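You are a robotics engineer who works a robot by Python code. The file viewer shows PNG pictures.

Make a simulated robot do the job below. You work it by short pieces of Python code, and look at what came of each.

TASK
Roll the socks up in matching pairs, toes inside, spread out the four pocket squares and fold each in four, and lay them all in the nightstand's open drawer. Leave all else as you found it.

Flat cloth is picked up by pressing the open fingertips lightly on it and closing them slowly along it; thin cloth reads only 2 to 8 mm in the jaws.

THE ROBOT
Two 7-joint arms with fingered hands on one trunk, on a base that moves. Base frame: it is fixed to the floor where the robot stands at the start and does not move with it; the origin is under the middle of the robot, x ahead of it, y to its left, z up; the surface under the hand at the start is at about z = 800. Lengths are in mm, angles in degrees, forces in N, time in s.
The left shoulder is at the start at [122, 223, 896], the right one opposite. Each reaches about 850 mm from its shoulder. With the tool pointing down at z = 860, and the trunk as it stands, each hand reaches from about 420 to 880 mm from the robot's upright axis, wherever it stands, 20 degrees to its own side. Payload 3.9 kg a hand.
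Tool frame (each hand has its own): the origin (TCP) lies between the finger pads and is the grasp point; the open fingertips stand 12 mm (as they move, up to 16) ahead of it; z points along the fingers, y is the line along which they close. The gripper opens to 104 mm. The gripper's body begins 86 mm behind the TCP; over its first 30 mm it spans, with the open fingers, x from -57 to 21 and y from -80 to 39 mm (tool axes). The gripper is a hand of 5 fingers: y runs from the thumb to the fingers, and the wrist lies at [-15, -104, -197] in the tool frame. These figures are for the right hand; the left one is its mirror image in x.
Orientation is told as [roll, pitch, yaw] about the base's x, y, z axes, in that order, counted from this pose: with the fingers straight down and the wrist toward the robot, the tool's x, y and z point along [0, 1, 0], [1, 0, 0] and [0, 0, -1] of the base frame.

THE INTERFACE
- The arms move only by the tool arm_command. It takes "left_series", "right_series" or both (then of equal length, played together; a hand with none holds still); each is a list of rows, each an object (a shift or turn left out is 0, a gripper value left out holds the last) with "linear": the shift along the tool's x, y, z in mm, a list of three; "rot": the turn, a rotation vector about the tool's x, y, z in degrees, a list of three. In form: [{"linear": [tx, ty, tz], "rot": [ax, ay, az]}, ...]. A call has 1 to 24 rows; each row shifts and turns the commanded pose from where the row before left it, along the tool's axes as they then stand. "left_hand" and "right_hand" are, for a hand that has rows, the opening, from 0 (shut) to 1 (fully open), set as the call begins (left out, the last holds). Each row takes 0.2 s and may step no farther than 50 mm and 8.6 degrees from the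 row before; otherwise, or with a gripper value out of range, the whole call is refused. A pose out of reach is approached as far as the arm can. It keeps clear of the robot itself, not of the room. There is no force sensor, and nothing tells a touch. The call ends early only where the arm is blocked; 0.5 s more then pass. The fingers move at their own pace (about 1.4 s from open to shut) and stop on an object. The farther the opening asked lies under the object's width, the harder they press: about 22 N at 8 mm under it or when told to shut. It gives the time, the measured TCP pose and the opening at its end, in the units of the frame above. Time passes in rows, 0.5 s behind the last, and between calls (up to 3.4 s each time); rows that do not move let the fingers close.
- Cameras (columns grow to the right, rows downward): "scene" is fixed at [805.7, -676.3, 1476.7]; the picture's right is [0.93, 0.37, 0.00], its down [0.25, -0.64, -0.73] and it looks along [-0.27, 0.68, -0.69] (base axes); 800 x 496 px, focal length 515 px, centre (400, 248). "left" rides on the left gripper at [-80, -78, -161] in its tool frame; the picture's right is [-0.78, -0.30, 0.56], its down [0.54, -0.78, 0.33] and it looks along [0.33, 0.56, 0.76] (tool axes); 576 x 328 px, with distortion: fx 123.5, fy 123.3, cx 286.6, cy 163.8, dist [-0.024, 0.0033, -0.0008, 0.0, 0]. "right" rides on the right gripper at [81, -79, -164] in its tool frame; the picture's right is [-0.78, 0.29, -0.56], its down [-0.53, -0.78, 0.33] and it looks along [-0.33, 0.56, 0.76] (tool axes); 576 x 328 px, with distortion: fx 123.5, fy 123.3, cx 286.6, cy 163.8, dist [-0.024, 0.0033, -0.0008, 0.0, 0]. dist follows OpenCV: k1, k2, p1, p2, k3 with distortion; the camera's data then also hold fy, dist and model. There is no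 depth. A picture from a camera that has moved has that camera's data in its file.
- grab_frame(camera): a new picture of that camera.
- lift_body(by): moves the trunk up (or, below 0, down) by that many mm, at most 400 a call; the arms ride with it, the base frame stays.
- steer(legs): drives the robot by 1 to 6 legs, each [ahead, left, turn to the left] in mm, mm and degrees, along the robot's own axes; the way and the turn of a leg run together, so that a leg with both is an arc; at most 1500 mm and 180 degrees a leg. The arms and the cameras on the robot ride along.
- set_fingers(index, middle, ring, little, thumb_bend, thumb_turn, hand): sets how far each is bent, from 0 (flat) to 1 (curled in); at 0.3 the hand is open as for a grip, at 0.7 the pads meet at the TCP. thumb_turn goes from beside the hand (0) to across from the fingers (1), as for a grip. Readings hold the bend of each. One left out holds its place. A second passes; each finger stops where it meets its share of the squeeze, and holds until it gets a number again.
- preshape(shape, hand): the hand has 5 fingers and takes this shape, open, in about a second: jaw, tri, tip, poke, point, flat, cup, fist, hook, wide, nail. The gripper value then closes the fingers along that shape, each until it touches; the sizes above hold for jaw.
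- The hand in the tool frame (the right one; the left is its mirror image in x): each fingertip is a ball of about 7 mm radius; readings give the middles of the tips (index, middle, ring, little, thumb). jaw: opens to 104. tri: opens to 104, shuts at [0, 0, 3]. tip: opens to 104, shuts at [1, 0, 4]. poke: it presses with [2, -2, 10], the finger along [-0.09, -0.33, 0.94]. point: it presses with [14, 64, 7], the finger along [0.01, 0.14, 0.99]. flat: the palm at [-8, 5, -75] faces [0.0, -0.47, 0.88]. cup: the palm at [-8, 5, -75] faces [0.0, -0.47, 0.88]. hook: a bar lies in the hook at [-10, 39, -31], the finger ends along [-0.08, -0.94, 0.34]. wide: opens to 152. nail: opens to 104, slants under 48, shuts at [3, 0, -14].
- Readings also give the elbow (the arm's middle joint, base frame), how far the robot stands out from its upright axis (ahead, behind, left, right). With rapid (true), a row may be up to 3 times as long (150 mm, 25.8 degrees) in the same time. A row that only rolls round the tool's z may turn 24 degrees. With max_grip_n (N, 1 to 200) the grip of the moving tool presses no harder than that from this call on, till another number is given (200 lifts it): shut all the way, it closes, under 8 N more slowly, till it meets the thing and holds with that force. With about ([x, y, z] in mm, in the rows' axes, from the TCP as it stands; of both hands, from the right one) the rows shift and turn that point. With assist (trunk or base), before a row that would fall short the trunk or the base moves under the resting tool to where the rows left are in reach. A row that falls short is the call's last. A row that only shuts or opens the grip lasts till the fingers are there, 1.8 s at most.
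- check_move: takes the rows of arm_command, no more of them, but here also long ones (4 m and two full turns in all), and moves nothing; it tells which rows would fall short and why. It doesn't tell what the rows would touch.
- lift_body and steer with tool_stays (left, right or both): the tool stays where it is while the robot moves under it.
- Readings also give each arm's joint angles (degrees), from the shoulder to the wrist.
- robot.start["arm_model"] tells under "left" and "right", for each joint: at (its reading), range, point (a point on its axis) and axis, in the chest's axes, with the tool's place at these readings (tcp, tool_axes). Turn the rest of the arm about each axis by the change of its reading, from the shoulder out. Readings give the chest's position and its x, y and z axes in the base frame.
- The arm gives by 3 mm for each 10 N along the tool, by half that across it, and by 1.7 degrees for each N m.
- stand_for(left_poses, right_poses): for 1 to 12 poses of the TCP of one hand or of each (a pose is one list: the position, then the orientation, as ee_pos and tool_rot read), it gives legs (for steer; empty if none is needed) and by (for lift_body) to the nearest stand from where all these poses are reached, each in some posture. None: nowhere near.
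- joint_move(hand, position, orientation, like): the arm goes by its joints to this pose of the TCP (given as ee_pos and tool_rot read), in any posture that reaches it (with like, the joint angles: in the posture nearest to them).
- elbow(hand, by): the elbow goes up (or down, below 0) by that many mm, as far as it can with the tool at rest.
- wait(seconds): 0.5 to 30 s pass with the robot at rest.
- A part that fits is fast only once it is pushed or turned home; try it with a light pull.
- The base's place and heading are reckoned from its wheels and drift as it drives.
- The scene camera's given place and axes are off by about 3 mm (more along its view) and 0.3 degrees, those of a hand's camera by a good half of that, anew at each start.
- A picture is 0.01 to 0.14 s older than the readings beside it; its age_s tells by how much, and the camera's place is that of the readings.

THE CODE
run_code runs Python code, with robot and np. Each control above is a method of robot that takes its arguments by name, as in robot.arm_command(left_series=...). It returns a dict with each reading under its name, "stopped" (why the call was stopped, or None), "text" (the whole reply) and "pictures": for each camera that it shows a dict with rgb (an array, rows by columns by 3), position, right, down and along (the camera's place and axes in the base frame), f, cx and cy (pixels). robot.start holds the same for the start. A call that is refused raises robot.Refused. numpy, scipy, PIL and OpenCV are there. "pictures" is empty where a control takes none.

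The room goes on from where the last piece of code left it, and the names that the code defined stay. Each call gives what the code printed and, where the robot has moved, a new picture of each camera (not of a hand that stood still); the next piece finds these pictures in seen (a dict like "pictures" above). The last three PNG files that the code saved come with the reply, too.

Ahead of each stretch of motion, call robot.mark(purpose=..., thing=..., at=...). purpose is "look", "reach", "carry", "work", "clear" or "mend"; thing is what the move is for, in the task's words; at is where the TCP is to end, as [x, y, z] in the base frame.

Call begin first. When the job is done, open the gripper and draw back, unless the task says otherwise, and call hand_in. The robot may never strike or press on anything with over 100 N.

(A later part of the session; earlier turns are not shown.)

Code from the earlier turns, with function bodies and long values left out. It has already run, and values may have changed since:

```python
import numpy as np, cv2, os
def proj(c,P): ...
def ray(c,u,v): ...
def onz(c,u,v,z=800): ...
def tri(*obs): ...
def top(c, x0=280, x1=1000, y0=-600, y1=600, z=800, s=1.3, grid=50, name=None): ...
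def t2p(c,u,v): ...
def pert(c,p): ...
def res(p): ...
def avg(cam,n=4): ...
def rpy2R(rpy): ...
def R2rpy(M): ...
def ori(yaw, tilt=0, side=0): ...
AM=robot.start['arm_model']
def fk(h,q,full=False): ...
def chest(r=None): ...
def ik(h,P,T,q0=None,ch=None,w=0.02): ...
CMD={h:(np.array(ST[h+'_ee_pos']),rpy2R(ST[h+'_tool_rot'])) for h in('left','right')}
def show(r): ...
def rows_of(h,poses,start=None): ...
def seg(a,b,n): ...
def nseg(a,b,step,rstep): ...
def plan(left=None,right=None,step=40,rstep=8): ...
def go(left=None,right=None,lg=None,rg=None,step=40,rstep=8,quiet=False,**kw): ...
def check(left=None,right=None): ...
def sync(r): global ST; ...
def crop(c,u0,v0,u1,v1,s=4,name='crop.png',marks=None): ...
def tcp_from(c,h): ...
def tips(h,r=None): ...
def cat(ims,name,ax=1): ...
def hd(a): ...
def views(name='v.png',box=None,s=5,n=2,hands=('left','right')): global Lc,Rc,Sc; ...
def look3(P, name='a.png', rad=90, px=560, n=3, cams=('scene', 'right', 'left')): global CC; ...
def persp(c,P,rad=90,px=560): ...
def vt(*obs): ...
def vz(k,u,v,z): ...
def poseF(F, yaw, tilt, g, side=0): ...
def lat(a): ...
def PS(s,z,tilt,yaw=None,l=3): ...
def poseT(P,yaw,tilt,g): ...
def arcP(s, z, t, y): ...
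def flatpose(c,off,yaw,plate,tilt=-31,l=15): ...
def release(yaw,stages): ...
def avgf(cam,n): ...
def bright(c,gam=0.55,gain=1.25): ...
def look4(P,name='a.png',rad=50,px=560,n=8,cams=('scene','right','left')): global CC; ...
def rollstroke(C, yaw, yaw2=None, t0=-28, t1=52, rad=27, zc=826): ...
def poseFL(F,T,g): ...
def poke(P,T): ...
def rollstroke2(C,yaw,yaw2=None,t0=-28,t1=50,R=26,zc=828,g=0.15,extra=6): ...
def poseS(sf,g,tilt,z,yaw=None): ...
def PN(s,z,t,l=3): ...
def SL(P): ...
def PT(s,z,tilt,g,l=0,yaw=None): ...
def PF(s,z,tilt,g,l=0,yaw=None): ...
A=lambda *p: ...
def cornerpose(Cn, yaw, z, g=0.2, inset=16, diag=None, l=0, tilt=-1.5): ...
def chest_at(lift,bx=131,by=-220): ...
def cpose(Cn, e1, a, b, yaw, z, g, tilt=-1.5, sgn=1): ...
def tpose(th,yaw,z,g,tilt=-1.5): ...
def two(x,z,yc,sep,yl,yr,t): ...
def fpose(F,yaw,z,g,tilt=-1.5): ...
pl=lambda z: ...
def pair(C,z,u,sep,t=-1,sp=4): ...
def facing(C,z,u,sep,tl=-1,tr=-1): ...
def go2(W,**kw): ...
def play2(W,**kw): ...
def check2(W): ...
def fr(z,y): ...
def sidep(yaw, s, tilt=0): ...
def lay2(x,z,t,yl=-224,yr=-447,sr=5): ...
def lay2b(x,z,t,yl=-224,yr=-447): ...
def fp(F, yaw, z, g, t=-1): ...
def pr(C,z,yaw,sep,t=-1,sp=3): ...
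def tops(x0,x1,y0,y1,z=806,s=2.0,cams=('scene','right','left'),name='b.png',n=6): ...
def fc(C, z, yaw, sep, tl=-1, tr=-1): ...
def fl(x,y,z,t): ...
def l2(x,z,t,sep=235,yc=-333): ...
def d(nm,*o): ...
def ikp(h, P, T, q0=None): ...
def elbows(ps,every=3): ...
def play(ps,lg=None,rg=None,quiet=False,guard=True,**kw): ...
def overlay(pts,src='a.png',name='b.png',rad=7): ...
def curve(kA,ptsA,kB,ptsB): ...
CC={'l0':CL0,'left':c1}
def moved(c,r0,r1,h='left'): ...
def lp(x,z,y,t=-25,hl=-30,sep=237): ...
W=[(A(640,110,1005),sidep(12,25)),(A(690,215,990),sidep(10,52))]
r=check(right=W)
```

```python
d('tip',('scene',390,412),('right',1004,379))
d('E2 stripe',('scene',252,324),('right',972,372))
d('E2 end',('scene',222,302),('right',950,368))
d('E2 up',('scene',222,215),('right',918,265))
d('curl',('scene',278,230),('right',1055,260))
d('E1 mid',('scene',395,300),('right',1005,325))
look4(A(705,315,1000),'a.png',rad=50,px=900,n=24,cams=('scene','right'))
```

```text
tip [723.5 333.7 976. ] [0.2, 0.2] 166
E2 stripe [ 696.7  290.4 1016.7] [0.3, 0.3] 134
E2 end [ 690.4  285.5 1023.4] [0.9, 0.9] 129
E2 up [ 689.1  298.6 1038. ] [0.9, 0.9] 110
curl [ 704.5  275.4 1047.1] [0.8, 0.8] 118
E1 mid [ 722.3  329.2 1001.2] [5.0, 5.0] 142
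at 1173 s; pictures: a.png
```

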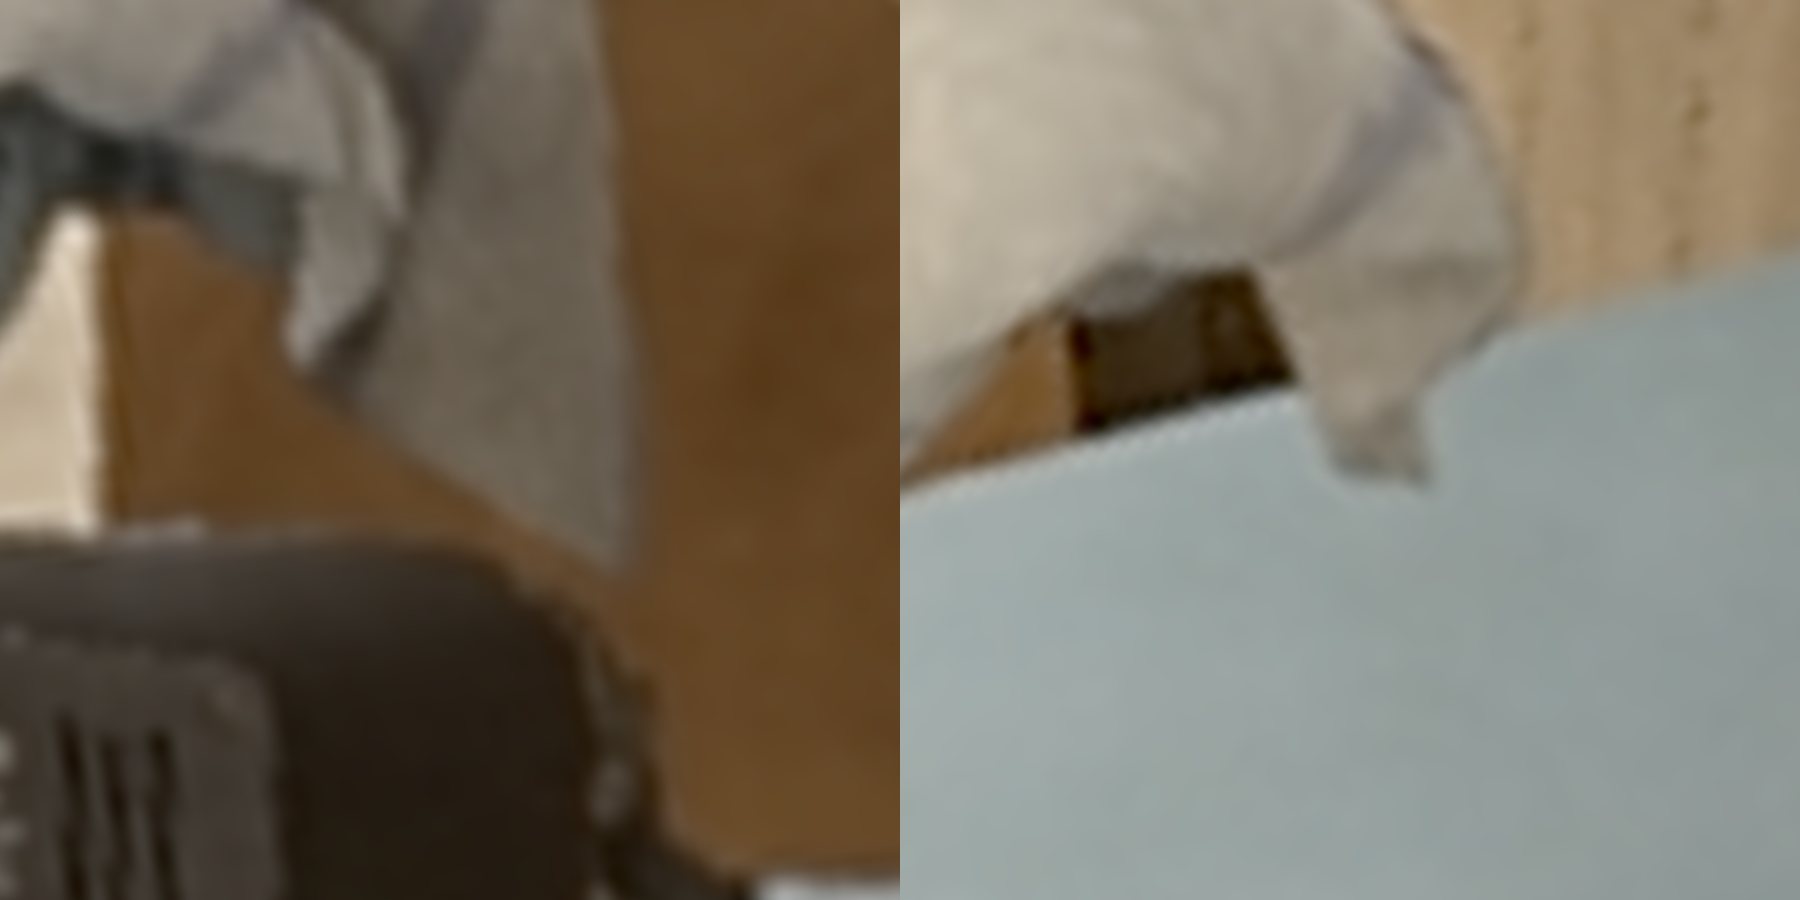

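```python
look4(A(650,385,1050),'a.png',rad=70,px=620,n=16)
```

```text
at 1173 s; pictures: a.png
```

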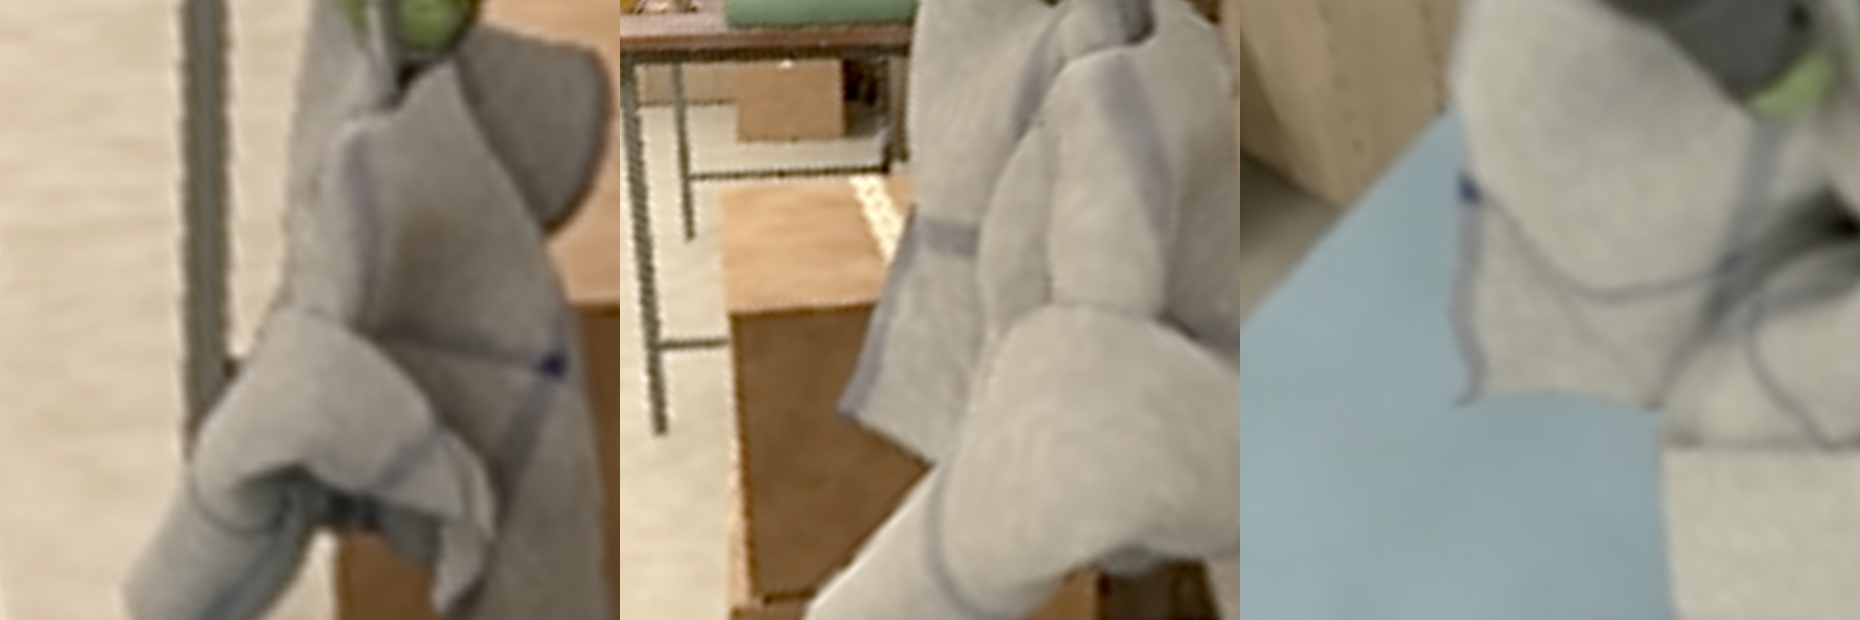

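```python
d('tip',('right',842,408),('left',1460,402))
d('dot',('right',912,225),('left',1468,187))
d('E1 mid',('right',878,320),('left',1455,295))
for u,v in ((1520,395),(1560,393),(1600,398),(1650,408)): d('E2 %d'%u,('right',932,460),('left',u,v))
for u,v in ((1500,398),(1520,395),(1560,393)): d('E2a %d'%u,('right',885,433),('left',u,v))
```

```text
tip [ 629.7  397.2 1020.4] [0.0, 0.0] 134
dot [ 652.4  412.4 1064.1] [4.9, 4.9] 98
E1 mid [ 641.6  408.3 1039.9] [2.6, 2.6] 118
E2 1520 [ 648.3  391.7 1006.7] [3.1, 3.1] 139
E2 1560 [ 649.7  381.3 1013.5] [0.5, 0.5] 129
E2 1600 [ 650.1  370.3 1020.3] [1.1, 1.1] 120
E2 1650 [ 650.1  357.  1028.2] [2.6, 2.6] 111
E2a 1500 [ 639.   391.9 1015.5] [0.8, 0.8] 133
E2a 1520 [ 640.1  387.1 1018.6] [0.6, 0.6] 129
E2a 1560 [ 641.6  377.1 1024.9] [2.9, 2.9] 120
at 1173 s; pictures: none, as the robot has not moved
```

```python
print(np.array(AM['right']['range']).T)
for Pz in ((700,200,1090),(660,200,1090),(640,150,1110)):
  for h in (10,25,40):
    for s in (90,105,120):
        o=ikp('right',A(*Pz),sidep(h,s,0))
        print(Pz,h,s,o[0],o[1],o[2],o[3])
```

```text
[[ -66.  -23. -147.    2. -164. -115. -172.]
 [ 170.  147.  147.  144.  164.  115.  172.]]
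(700, 200, 1090) 10 90 [ 64.  28. -46.  92.  97. -30.  57.] 0.0 0.0 [ 422. -197.  956.]
(700, 200, 1090) 10 105 [ 91.  36. -96.  90.  66.  22. 119.] 0.0 0.0 [ 439. -233. 1074.]
(700, 200, 1090) 10 120 [ 79.  32. -87.  88.  69.  31. 116.] 0.0 0.0 [ 439. -215. 1019.]
(700, 200, 1090) 25 90 [ 62.  14. -28.  75. 106. -58.  36.] 0.0 0.0 [ 440. -128.  937.]
(700, 200, 1090) 25 105 [ 54.   8. -21.  75. 110. -56.  35.] 0.0 0.0 [421. -98. 900.]
(700, 200, 1090) 25 120 [  93.   26. -109.   74.   60.   51.  143.] 0.0 0.0 [ 465. -186. 1081.]
(700, 200, 1090) 40 90 [ 71.   7. -27.  53. 114. -77.  22.] 0.0 0.0 [468. -90. 980.]
(700, 200, 1090) 40 105 [ 64.   3. -19.  53. 117. -76.  26.] 0.0 0.0 [454. -71. 945.]
(700, 200, 1090) 40 120 [ 57.  -0. -15.  56. 122. -72.  29.] 0.0 0.0 [435. -50. 913.]
(660, 200, 1090) 10 90 [ 67.  36. -56. 102.  94. -21.  68.] 0.0 0.0 [ 410. -236.  981.]
(660, 200, 1090) 10 105 [ 83.  40. -87. 101.  71.  16. 108.] 0.0 0.0 [ 421. -253. 1046.]
(660, 200, 1090) 10 120 [ 72.  36. -79.  98.  73.  25. 106.] 0.0 0.0 [ 418. -232.  992.]
(660, 200, 1090) 25 90 [ 58.  19. -30.  87. 104. -54.  43.] 0.0 0.0 [ 422. -152.  921.]
(660, 200, 1090) 25 105 [ 49.  12. -23.  87. 108. -52.  41.] 0.0 0.0 [ 399. -115.  879.]
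(660, 200, 1090) 25 120 [  91.   32. -105.   86.   61.   45.  136.] 0.0 0.0 [ 450. -214. 1071.]
(660, 200, 1090) 40 90 [ 64.  11. -26.  69. 113. -74.  30.] 0.0 0.0 [ 449. -110.  945.]
(660, 200, 1090) 40 105 [ 56.   6. -20.  69. 116. -72.  33.] 0.0 0.0 [430. -85. 909.]
(660, 200, 1090) 40 120 [ 50.   2. -16.  71. 120. -67.  35.] 0.0 0.0 [407. -61. 879.]
(640, 150, 1110) 10 90 [ 62.  42. -46. 107.  98. -28.  65.] 0.0 0.0 [ 381. -265.  974.]
(640, 150, 1110) 10 105 [ 90.  50. -92. 107.  68.  18. 115.] 0.0 0.0 [ 389. -293. 1077.]
(640, 150, 1110) 10 120 [ 75.  45. -81. 106.  73.  26. 110.] 0.0 0.0 [ 391. -276. 1016.]
(640, 150, 1110) 25 90 [ 55.  24. -24.  93. 106. -59.  46.] 0.0 0.0 [ 407. -181.  919.]
(640, 150, 1110) 25 105 [ 46.  16. -16.  93. 107. -57.  46.] 0.0 0.0 [ 386. -140.  874.]
(640, 150, 1110) 25 120 [  94.   41. -106.   94.   60.   46.  138.] 0.0 0.0 [ 422. -258. 1090.]
(640, 150, 1110) 40 90 [ 62.  16. -22.  76. 114. -77.  35.] 0.0 0.0 [ 437. -143.  940.]
(640, 150, 1110) 40 105 [ 54.  10. -14.  77. 116. -75.  39.] 0.0 0.0 [ 418. -111.  900.]
(640, 150, 1110) 40 120 [ 47.   5. -10.  80. 118. -70.  43.] 0.0 0.0 [394. -82. 868.]
at 1173 s; pictures: none, as the robot has not moved
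```

```python
W=[((A(660,305,1190),ori(-4,-17)),(A(690,180,1030),sidep(6,80))),
   ((A(640,250,1235),ori(8,-20)),(A(688,155,1072),sidep(3,108)))]
ok=check2(W);print(ok)
print(elbows(plan([w[0] for w in W],[w[1] for w in W])))
if ok:
    robot.mark(purpose='reach',thing='corner of grey pocket square',at=[688,155,1072])
    go2(W,step=25,max_grip_n=7)
    Lp=CMD['left'][0]
    look4(A(675,240,1125),'a.png',rad=110,px=620,n=12)
```

```text
every row is in reach
left fingertips at the last pose, as now bent (base frame): [[647.0, 247.0, 1232.0], [641.0, 265.0, 1230.0], [636.0, 280.0, 1234.0], [671.0, 301.0, 1261.0], [633.0, 251.0, 1227.0]]
right fingertips at the last pose, as now bent (base frame): [[711.0, 157.0, 1079.0], [710.0, 162.0, 1063.0], [711.0, 163.0, 1045.0], [714.0, 156.0, 1028.0], [664.0, 155.0, 1073.0]]
True
{'left': array([[ 378.,  627., 1205.],
       [ 386.,  593., 1251.],
       [ 385.,  542., 1302.],
       [ 382.,  523., 1318.]]), 'right': array([[ 438., -227., 1042.],
       [ 406., -246.,  989.],
       [ 372., -206.,  898.],
       [ 358., -171.,  863.]])}
Traceback (most recent call last):
  File "code430", line 7, in <module>
    go2(W,step=25,max_grip_n=7)
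    ~~~^^^^^^^^^^^^^^^^^^^^^^^^
  File "code166", line 4, in go2
    def go2(W,**kw): return go(left=[w[0] for w in W],right=[w[1] for w in W],**kw)
                            ~~^^^^^^^^^^^^^^^^^^^^^^^^^^^^^^^^^^^^^^^^^^^^^^^^^^^^^
  File "code4", line 78, in go
    return play(plan(left,right,step,rstep),lg,rg,quiet,**kw)
  File "code322", line 15, in play
    if bad.any(): raise RuntimeError('not moved: %s elbow would be low %s'%(h,E[bad].tolist()))
                  ^^^^^^^^^^^^^^^^^^^^^^^^^^^^^^^^^^^^^^^^^^^^^^^^^^^^^^^^^^^^^^^^^^^^^^^^^^^^^
RuntimeError: not moved: right elbow would be low [[358.0, -171.0, 863.0]]
at 1173 s; pictures: scene
```

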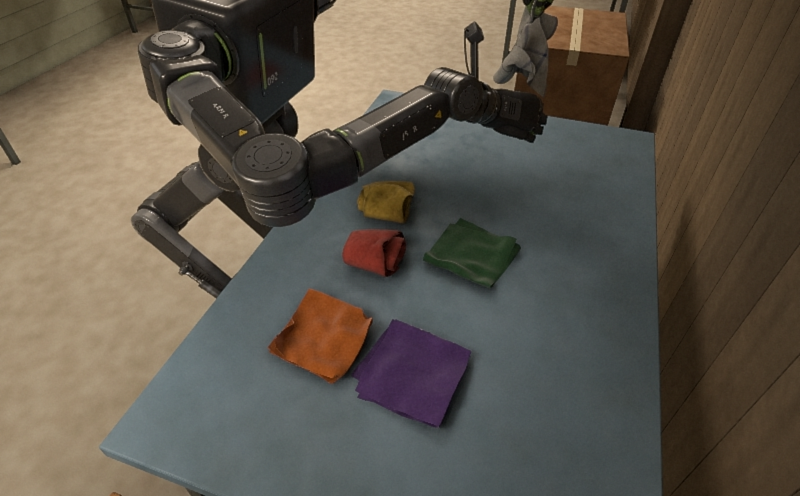

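```python
for z in (1072,1130):
  for h in (3,15,28):
    for s in (85,95,105):
        W=[(A(690,180,(990+z)/2),sidep((10+h)/2,(52+s)/2)),(A(688,155,z),sidep(h,s)),(A(682,245,z+15),sidep(h,s))]
        E=elbows(plan(None,W,25))['right'];print(z,h,s,E[:,2].min(),E[-1])
for z in (1235,1290):
    print(ikp('left',A(640,250,z),ori(20,-25)))
```

```text
1072 3 85 967.0 [ 433. -188.  967.]
1072 3 95 923.0 [ 416. -168.  923.]
1072 3 105 884.0 [ 396. -137.  884.]
1072 15 85 936.0 [ 436. -151.  943.]
1072 15 95 898.0 [ 420. -130.  909.]
1072 15 105 871.0 [ 403. -108.  882.]
1072 28 85 935.0 [ 449. -107.  945.]
1072 28 95 910.0 [436. -93. 920.]
1072 28 105 890.0 [423. -78. 899.]
1130 3 85 996.0 [ 449. -181.  996.]
1130 3 95 949.0 [ 436. -160.  949.]
1130 3 105 911.0 [ 420. -136.  911.]
1130 15 85 967.0 [ 454. -149.  977.]
1130 15 95 930.0 [ 442. -135.  944.]
1130 15 105 901.0 [ 428. -119.  916.]
1130 28 85 966.0 [ 466. -108.  980.]
1130 28 95 937.0 [455. -97. 952.]
1130 28 105 915.0 [442. -83. 927.]
(array([ 147.,   21., -102.,   99.,   76.,  -94.,   90.]), 0.0, 0.0, array([ 372.,  490., 1344.]))
(array([150.,  19., -99.,  89.,  78., -96.,  82.]), 0.0, 0.0, array([ 362.,  479., 1355.]))
at 1173 s; pictures: none, as the robot has not moved
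```

```python
W=[((A(660,305,1215),ori(-4,-19)),(A(690,180,1060),sidep(6,74))),
   ((A(640,250,1290),ori(8,-24)),(A(688,155,1138),sidep(3,96)))]
ok=check2(W);print(ok)
print(elbows(plan([w[0] for w in W],[w[1] for w in W])))
if ok:
    robot.mark(purpose='reach',thing='corner of grey pocket square',at=[688,155,1138])
    go2(W,step=25,max_grip_n=7)
    Lp=CMD['left'][0]
    look4(A(675,240,1180),'a.png',rad=110,px=620,n=12)
```

```text
every row is in reach
left fingertips at the last pose, as now bent (base frame): [[647.0, 248.0, 1288.0], [641.0, 265.0, 1285.0], [636.0, 280.0, 1289.0], [669.0, 301.0, 1319.0], [634.0, 252.0, 1282.0]]
right fingertips at the last pose, as now bent (base frame): [[711.0, 158.0, 1144.0], [710.0, 160.0, 1127.0], [711.0, 158.0, 1110.0], [714.0, 147.0, 1095.0], [664.0, 156.0, 1138.0]]
True
{'left': array([[ 379.,  623., 1213.],
       [ 383.,  567., 1283.],
       [ 375.,  513., 1331.]]), 'right': array([[ 438., -229., 1048.],
       [ 411., -255., 1018.],
       [ 403., -257., 1000.]])}
t 1175.7 stopped None
left [641.3, 253.6, 1289.1] [-0.4, -23.9, 8.2] w 0.0 err [ 1.3  3.6 -0.9] bend [0.7, 0.71, 0.72, 0.44, 0.7, 1.0] q [145, 26, -91, 94, 76, -92, 72]
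right [688.4, 153.6, 1137.3] [95.5, -0.1, 2.8] w 32.0 err [ 0.4 -1.4 -0.7] bend [0.58, 0.58, 0.58, 0.58, 0.57, 1.0] q [78, 44, -65, 103, 90, -10, 83]
at 1178 s; pictures: scene, right, left, a.png
```

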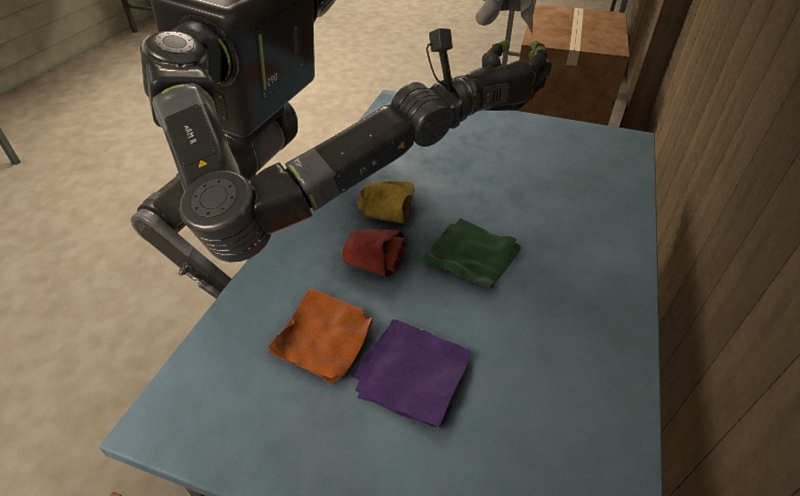

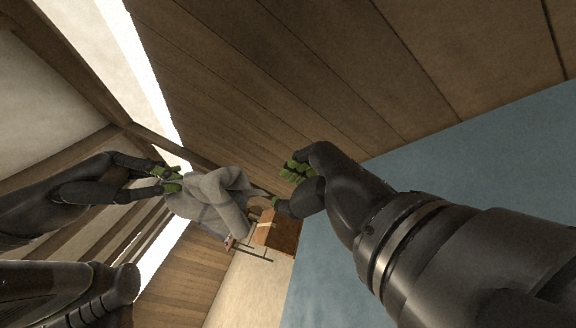

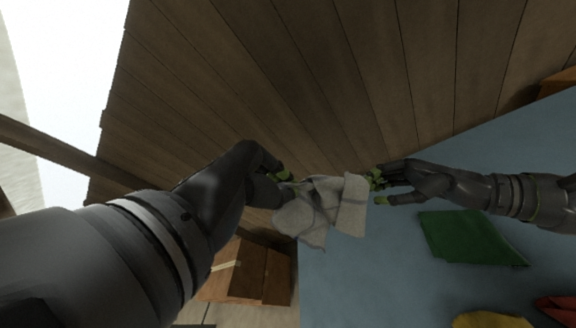

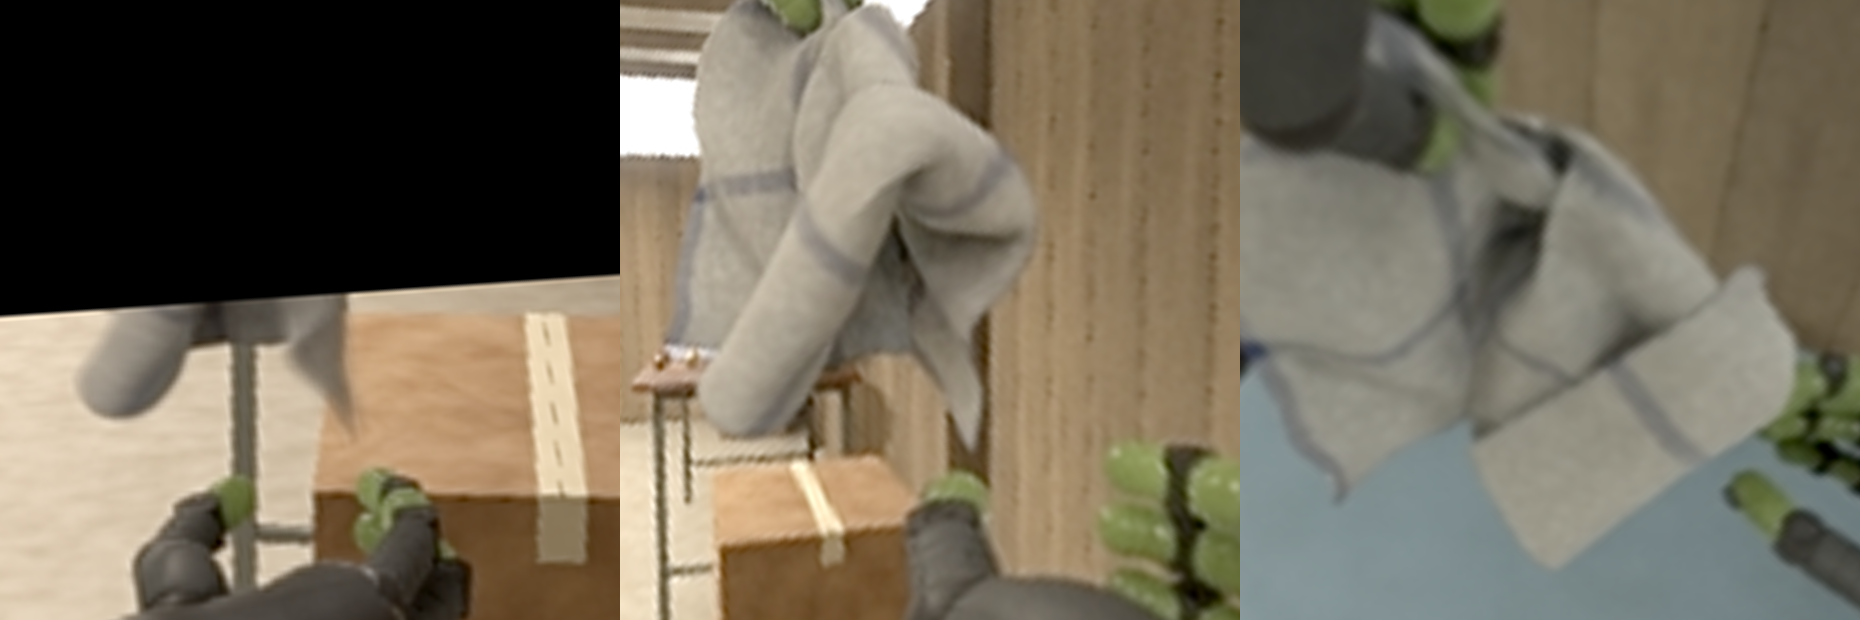

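```python
d('tip',('scene',353,432),('right',973,451))
d('E2',('scene',288,345),('right',915,352))
d('front',('scene',292,340),('right',966,338))
look4(A(690,250,1160),'a.png',rad=50,px=900,n=24,cams=('scene','right'))
```

```text
tip [ 690.8  242.4 1130.6] [3.1, 3.1] 167
E2 [ 668.2  236.3 1166.7] [1.2, 1.2] 127
front [ 675.9  201.6 1177.7] [3.9, 3.9] 127
at 1178 s; pictures: a.png
```

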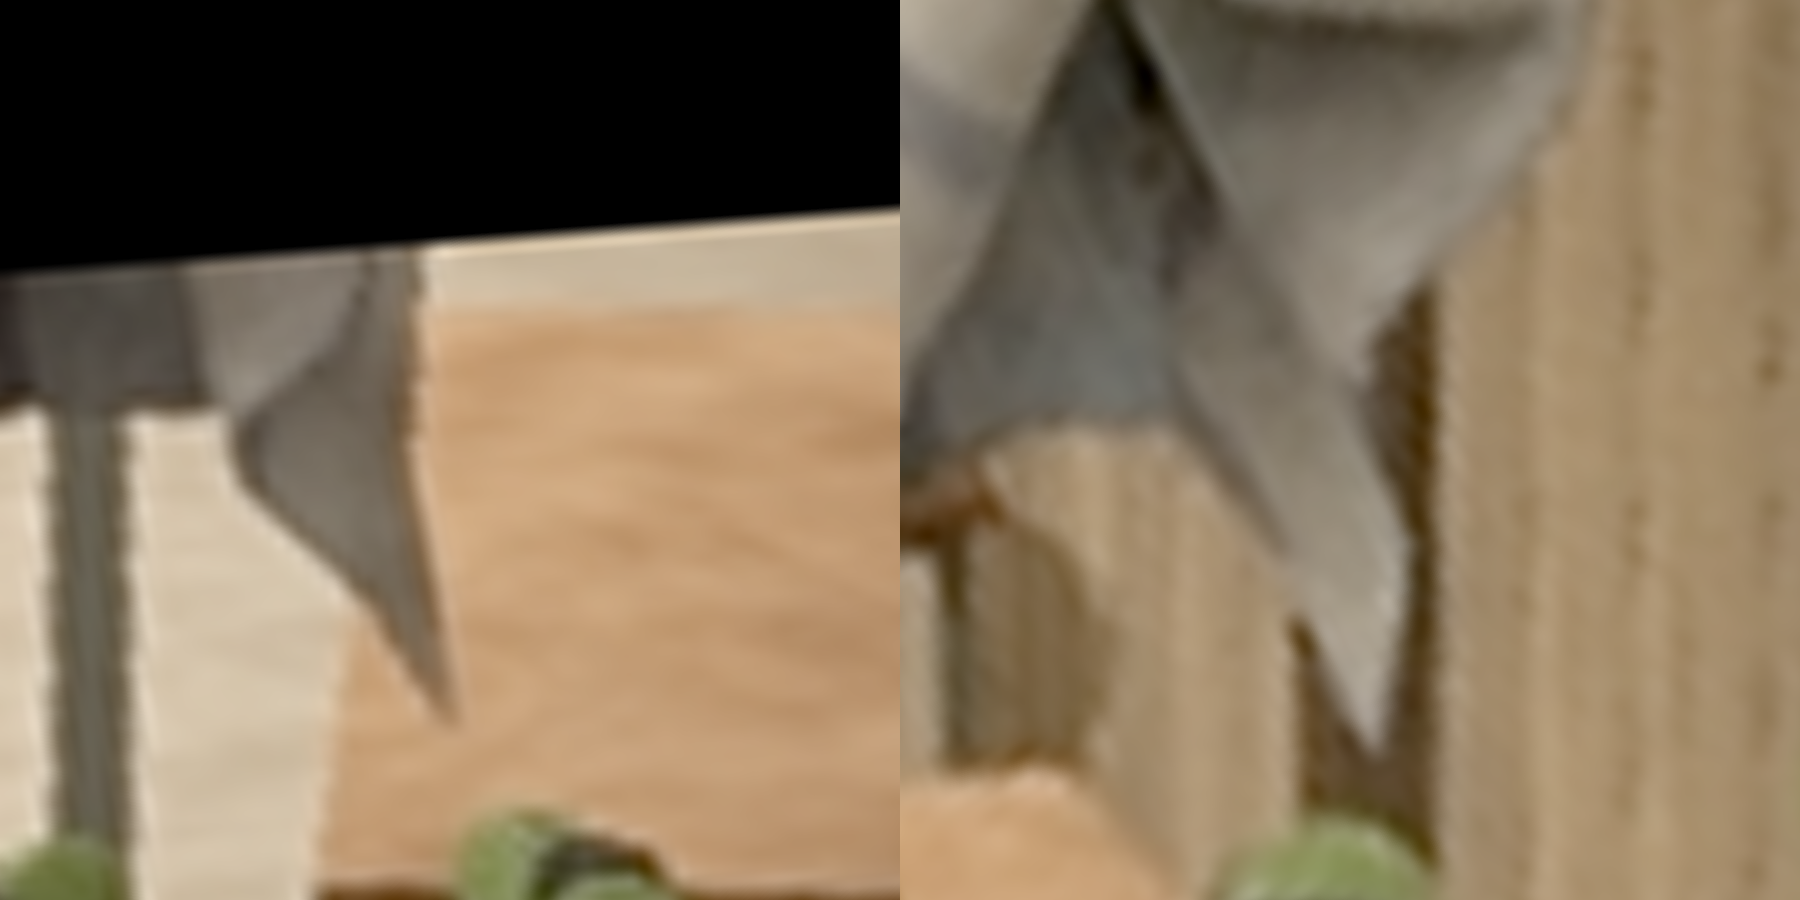

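```python
d('tip',('scene',460,728),('right',1380,762))
d('E2',('scene',238,455),('right',1362,390))
P=A(685,244,1154);T=sidep(3,96)
W=[(A(687,205,1145),T),(P,T)]
r=check(right=W);print(elbows(plan(None,W,20)))
if 'every row' in r['text']:
    robot.mark(purpose='reach',thing='corner of grey pocket square',at=P.tolist())
    go(right=W,step=20,max_grip_n=7)
    look4(A(686,245,1155),'a.png',rad=50,px=620,n=12)
```

```text
tip [ 691.9  246.  1126.9] [1.6, 1.6] 171
E2 [ 675.3  194.9 1175.4] [2.0, 2.0] 132
every row is in reach
right fingertips at the last pose, as now bent (base frame): [[708.0, 248.0, 1160.0], [707.0, 249.0, 1143.0], [709.0, 247.0, 1126.0], [711.0, 236.0, 1110.0], [661.0, 245.0, 1154.0]]
{'right': array([[ 412., -255., 1017.],
       [ 433., -202.,  978.],
       [ 441., -166.,  959.]])}
t 1179.8 stopped None
left [640.8, 253.8, 1289.2] [-0.4, -23.9, 8.1] w 0.0 err [ 0.8  3.8 -0.8] bend [0.7, 0.71, 0.72, 0.44, 0.7, 1.0] q [145, 27, -91, 94, 76, -92, 73]
right [684.9, 243.8, 1153.3] [95.4, -0.1, 2.9] w 32.0 err [-0.1 -0.2 -0.7] bend [0.58, 0.58, 0.58, 0.58, 0.57, 1.0] q [72, 26, -54, 101, 55, -24, 107]
at 1180 s; pictures: scene, right, a.png
```

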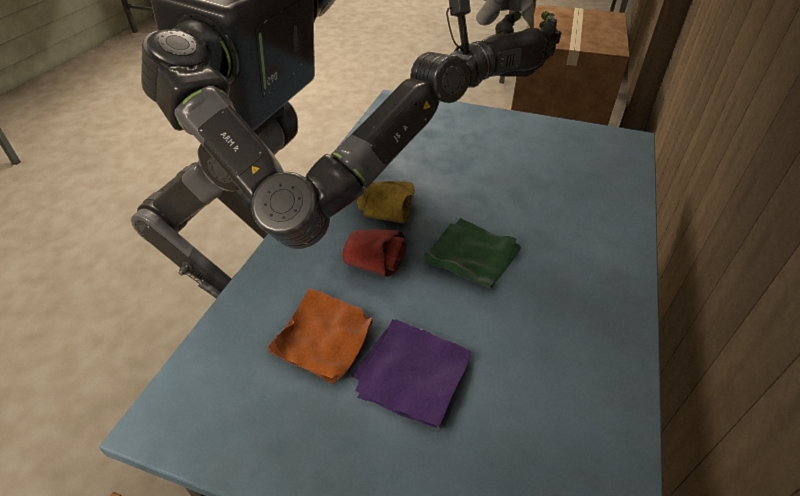

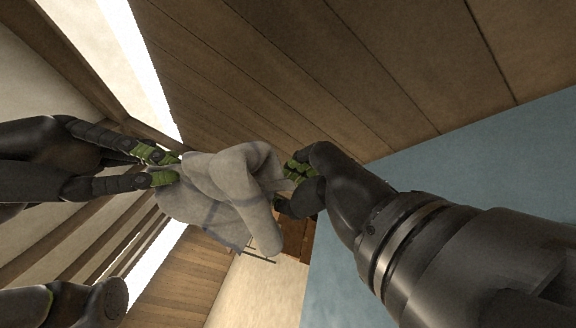

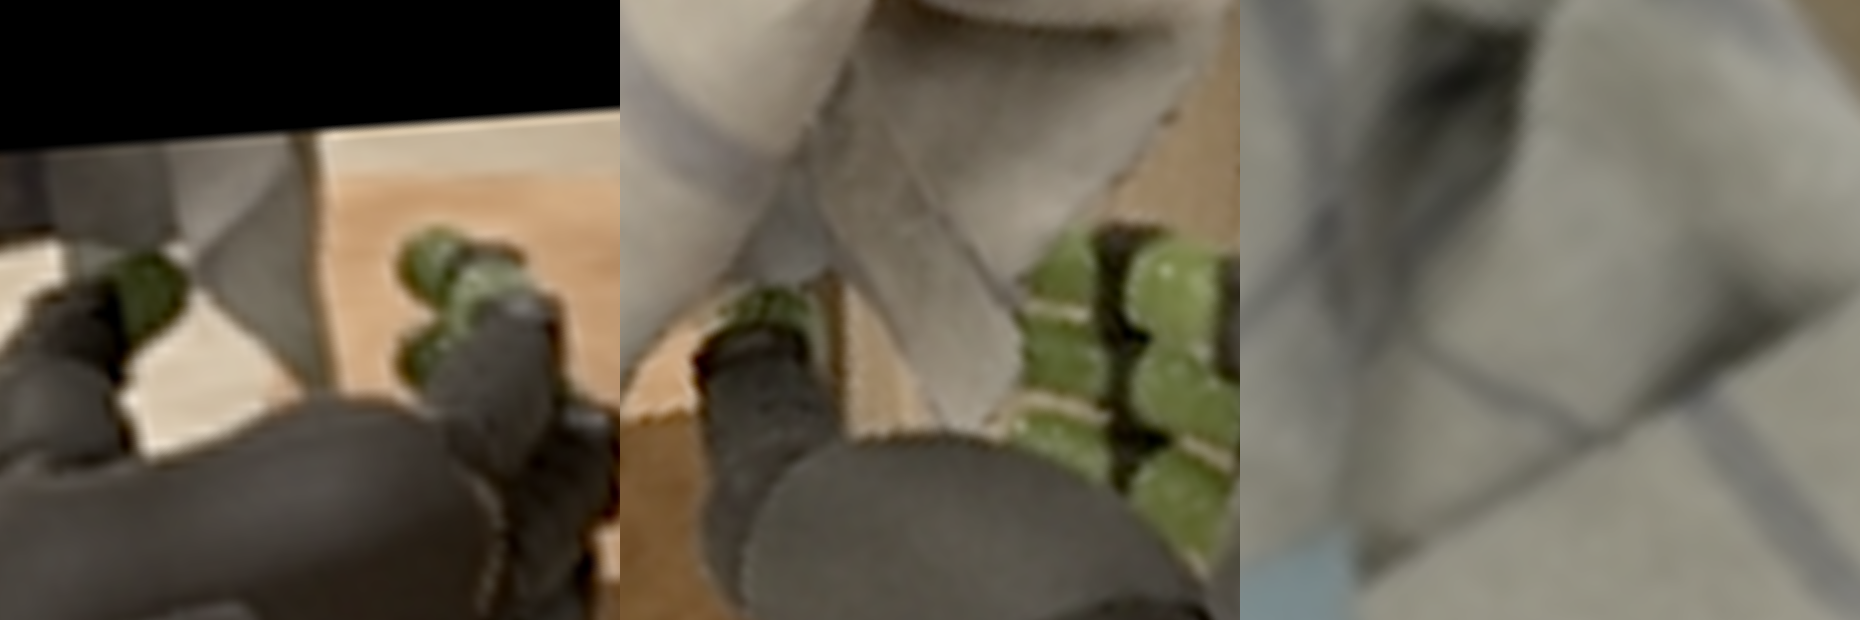

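```python
play(dict(right=[CMD['right']]*4),rg=0,max_grip_n=7)
look4(A(686,245,1160),'a.png',rad=60,px=620,n=8)
```

```text
t 1182.8 stopped None
left [640.9, 253.8, 1289.2] [-0.4, -23.9, 8.1] w 0.0 err [ 0.9  3.8 -0.8] bend [0.7, 0.71, 0.72, 0.44, 0.7, 1.0] q [145, 27, -91, 94, 76, -92, 73]
right [685.3, 243.7, 1153.1] [95.4, -0.1, 2.9] w 0.0 err [ 0.3 -0.3 -0.9] bend [0.68, 0.71, 0.72, 0.72, 0.7, 1.0] q [72, 26, -54, 101, 55, -23, 107]
at 1183 s; pictures: scene, right, a.png
```

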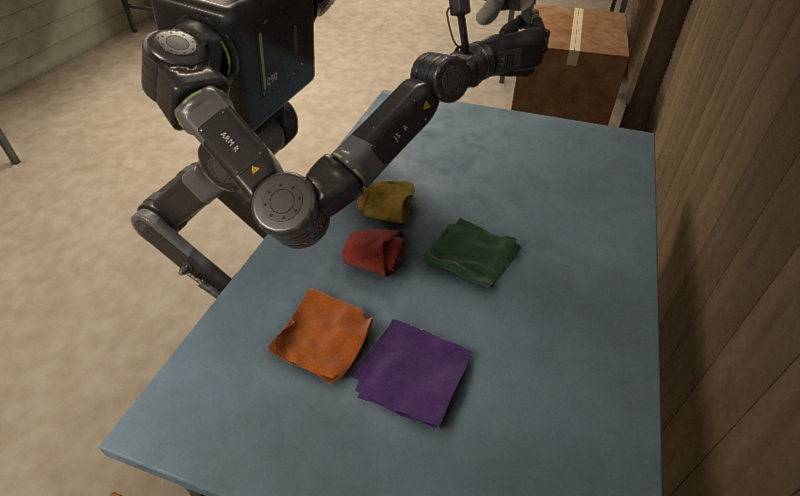

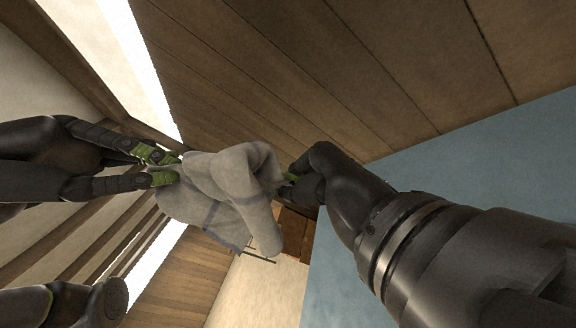

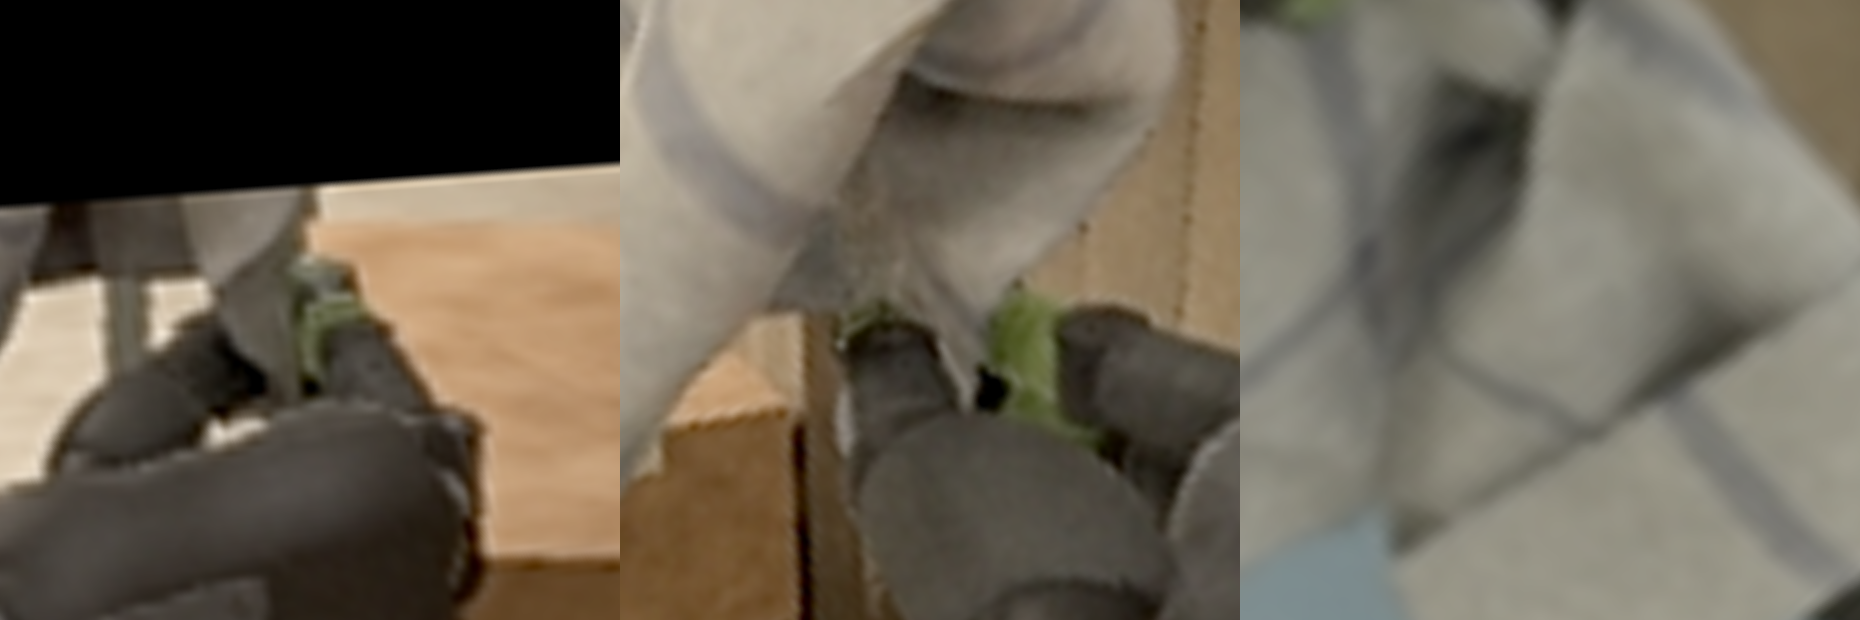

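```python
Rr=[(A(683,232,1180),sidep(3,78,-4)),(A(681,220,1205),sidep(3,60,-8)),(A(680,210,1225),sidep(3,45,-12))]
off=[A(-33,80,118),A(-24,130,66),A(-16,147,0)]
Ll=[(Rr[i][0]+off[i],sidep(h,s,t)) for i,(h,s,t) in enumerate(((4,-4,-22),(0,-10,-20),(-4,-16,-18)))]
W=list(zip(Ll,Rr))
W2=[((A(660,385,1228),sidep(-4,-18,-18)),(A(680,208,1226),sidep(3,38,-13))),
    ((A(655,430,1190),sidep(-4,-28,-12)),(A(680,205,1226),sidep(3,20,-16))),
    ((A(655,440,1060),sidep(-4,-45,-5)),(A(680,205,1226),sidep(3,0,-18)))]
ok=check2(W+W2);print(ok)
print(elbows(plan([w[0] for w in W+W2],[w[1] for w in W+W2])))
if ok:
    robot.mark(purpose='work',thing='spread grey pocket square',at=[680,205,1226])
    go2(W,step=30,max_grip_n=7,quiet=True)
    go2(W2,step=[10,25,35],lg=.5,max_grip_n=7)
    Lp=CMD['right'][0]
    look4(A(680,215,1050),'a.png',rad=200,px=620,n=8)
```

```text
every row is in reach
left fingertips at the last pose, as now bent (base frame): [[660.0, 435.0, 1061.0], [657.0, 447.0, 1048.0], [657.0, 462.0, 1040.0], [701.0, 482.0, 1040.0], [646.0, 439.0, 1056.0]]
right fingertips at the last pose, as now bent (base frame): [[685.0, 212.0, 1222.0], [682.0, 194.0, 1221.0], [681.0, 177.0, 1226.0], [680.0, 161.0, 1238.0], [674.0, 204.0, 1218.0]]
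True
{'left': array([[ 373.,  534., 1320.],
       [ 368.,  584., 1283.],
       [ 362.,  626., 1234.],
       [ 336.,  664., 1188.],
       [ 306.,  689., 1143.],
       [ 277.,  703., 1092.]]), 'right': array([[ 448., -178.,  989.],
       [ 464., -181., 1052.],
       [ 465., -181., 1146.],
       [ 446., -163., 1234.],
       [ 432., -130., 1279.],
       [ 421.,  -94., 1304.]])}
t 1188.3 stopped None
left [655.5, 443.5, 1058.7] [-45.2, -3.5, -0.2] w 51.5 err [ 0.5  3.5 -1.3] bend [0.5, 0.5, 0.5, 0.5, 0.5, 1.0] q [104, 77, -85, 102, 113, -46, 35]
right [679.6, 204.5, 1225.4] [-0.6, -18.1, 2.9] w 0.0 err [-0.4 -0.5 -0.6] bend [0.67, 0.71, 0.72, 0.72, 0.7, 1.0] q [127, 9, -79, 81, 66, -90, 66]
at 1191 s; pictures: scene, right, left, a.png
```

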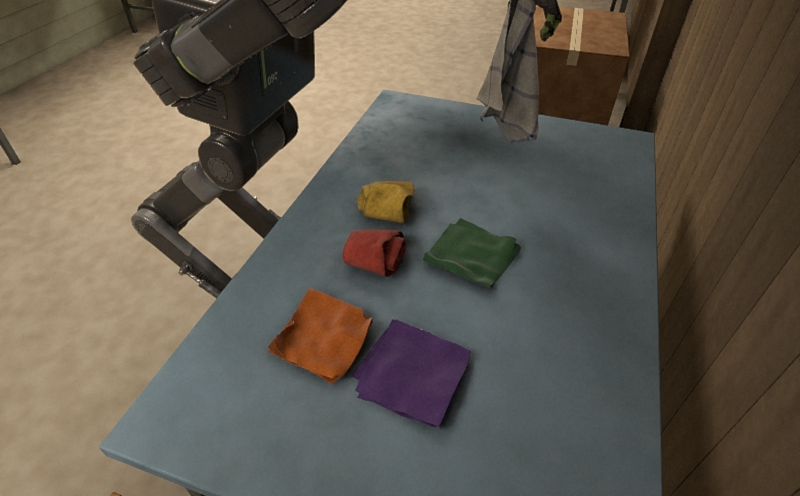

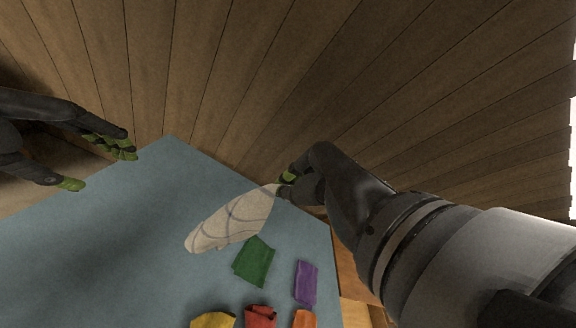

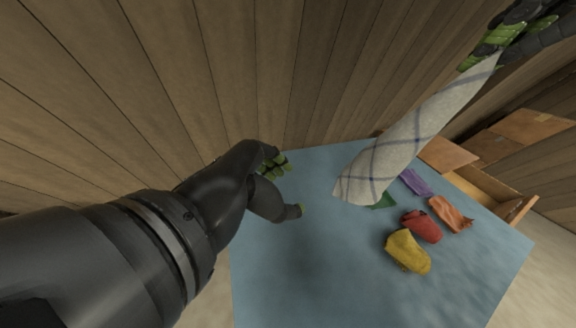

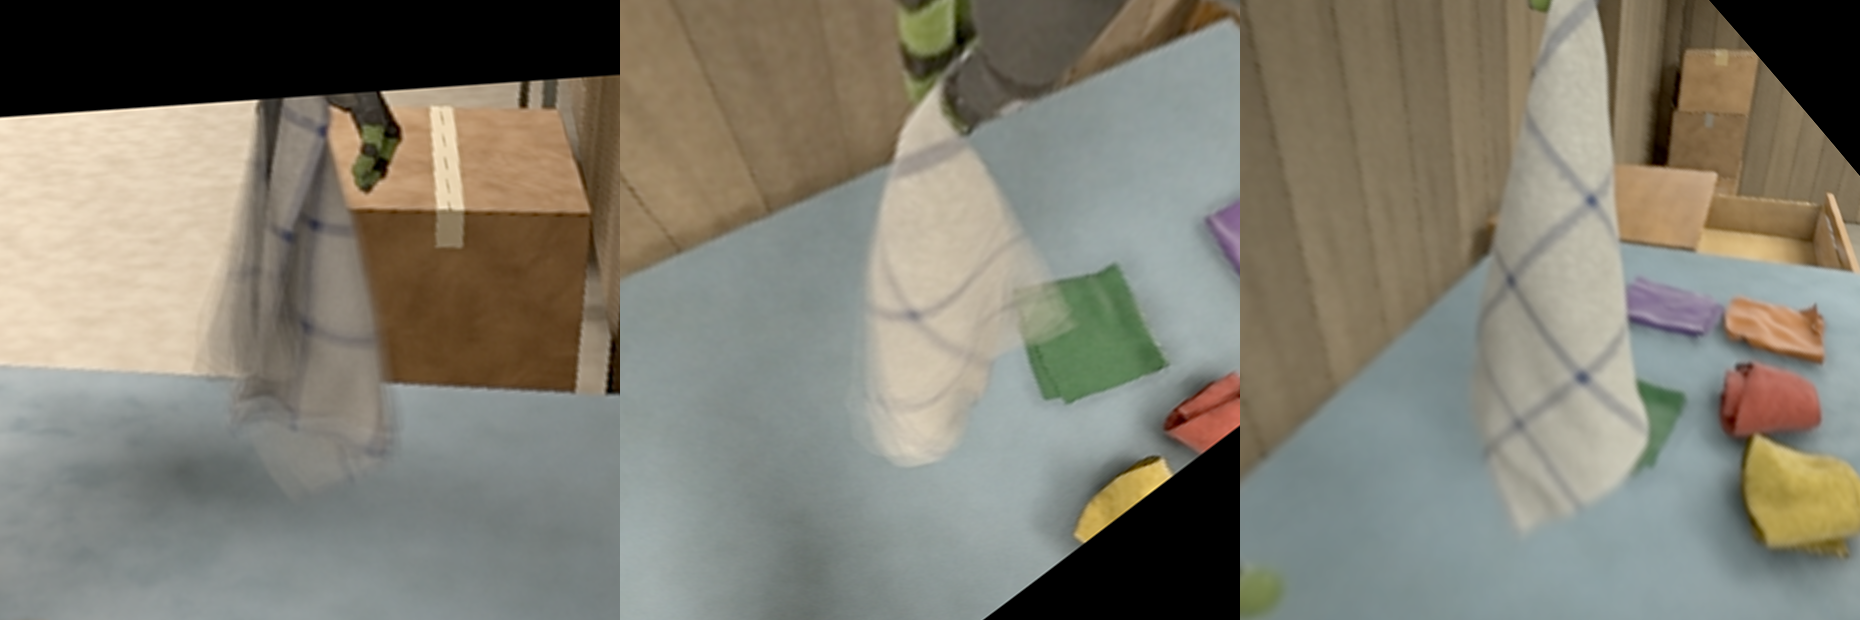

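```python
look4(A(670,205,1030),'a.png',rad=190,px=620,n=10)
look4(A(670,205,1030),'a.png',rad=190,px=620,n=8)
c=CC['right'];persp(c,A(680,205,1205),60,600).save('b.png')
c=CC['left'];persp(c,A(680,205,1190),90,600).save('c.png')
look4(A(670,205,1030),'a.png',rad=190,px=620,n=8)
```

```text
at 1192 s; pictures: b.png, c.png, a.png
```

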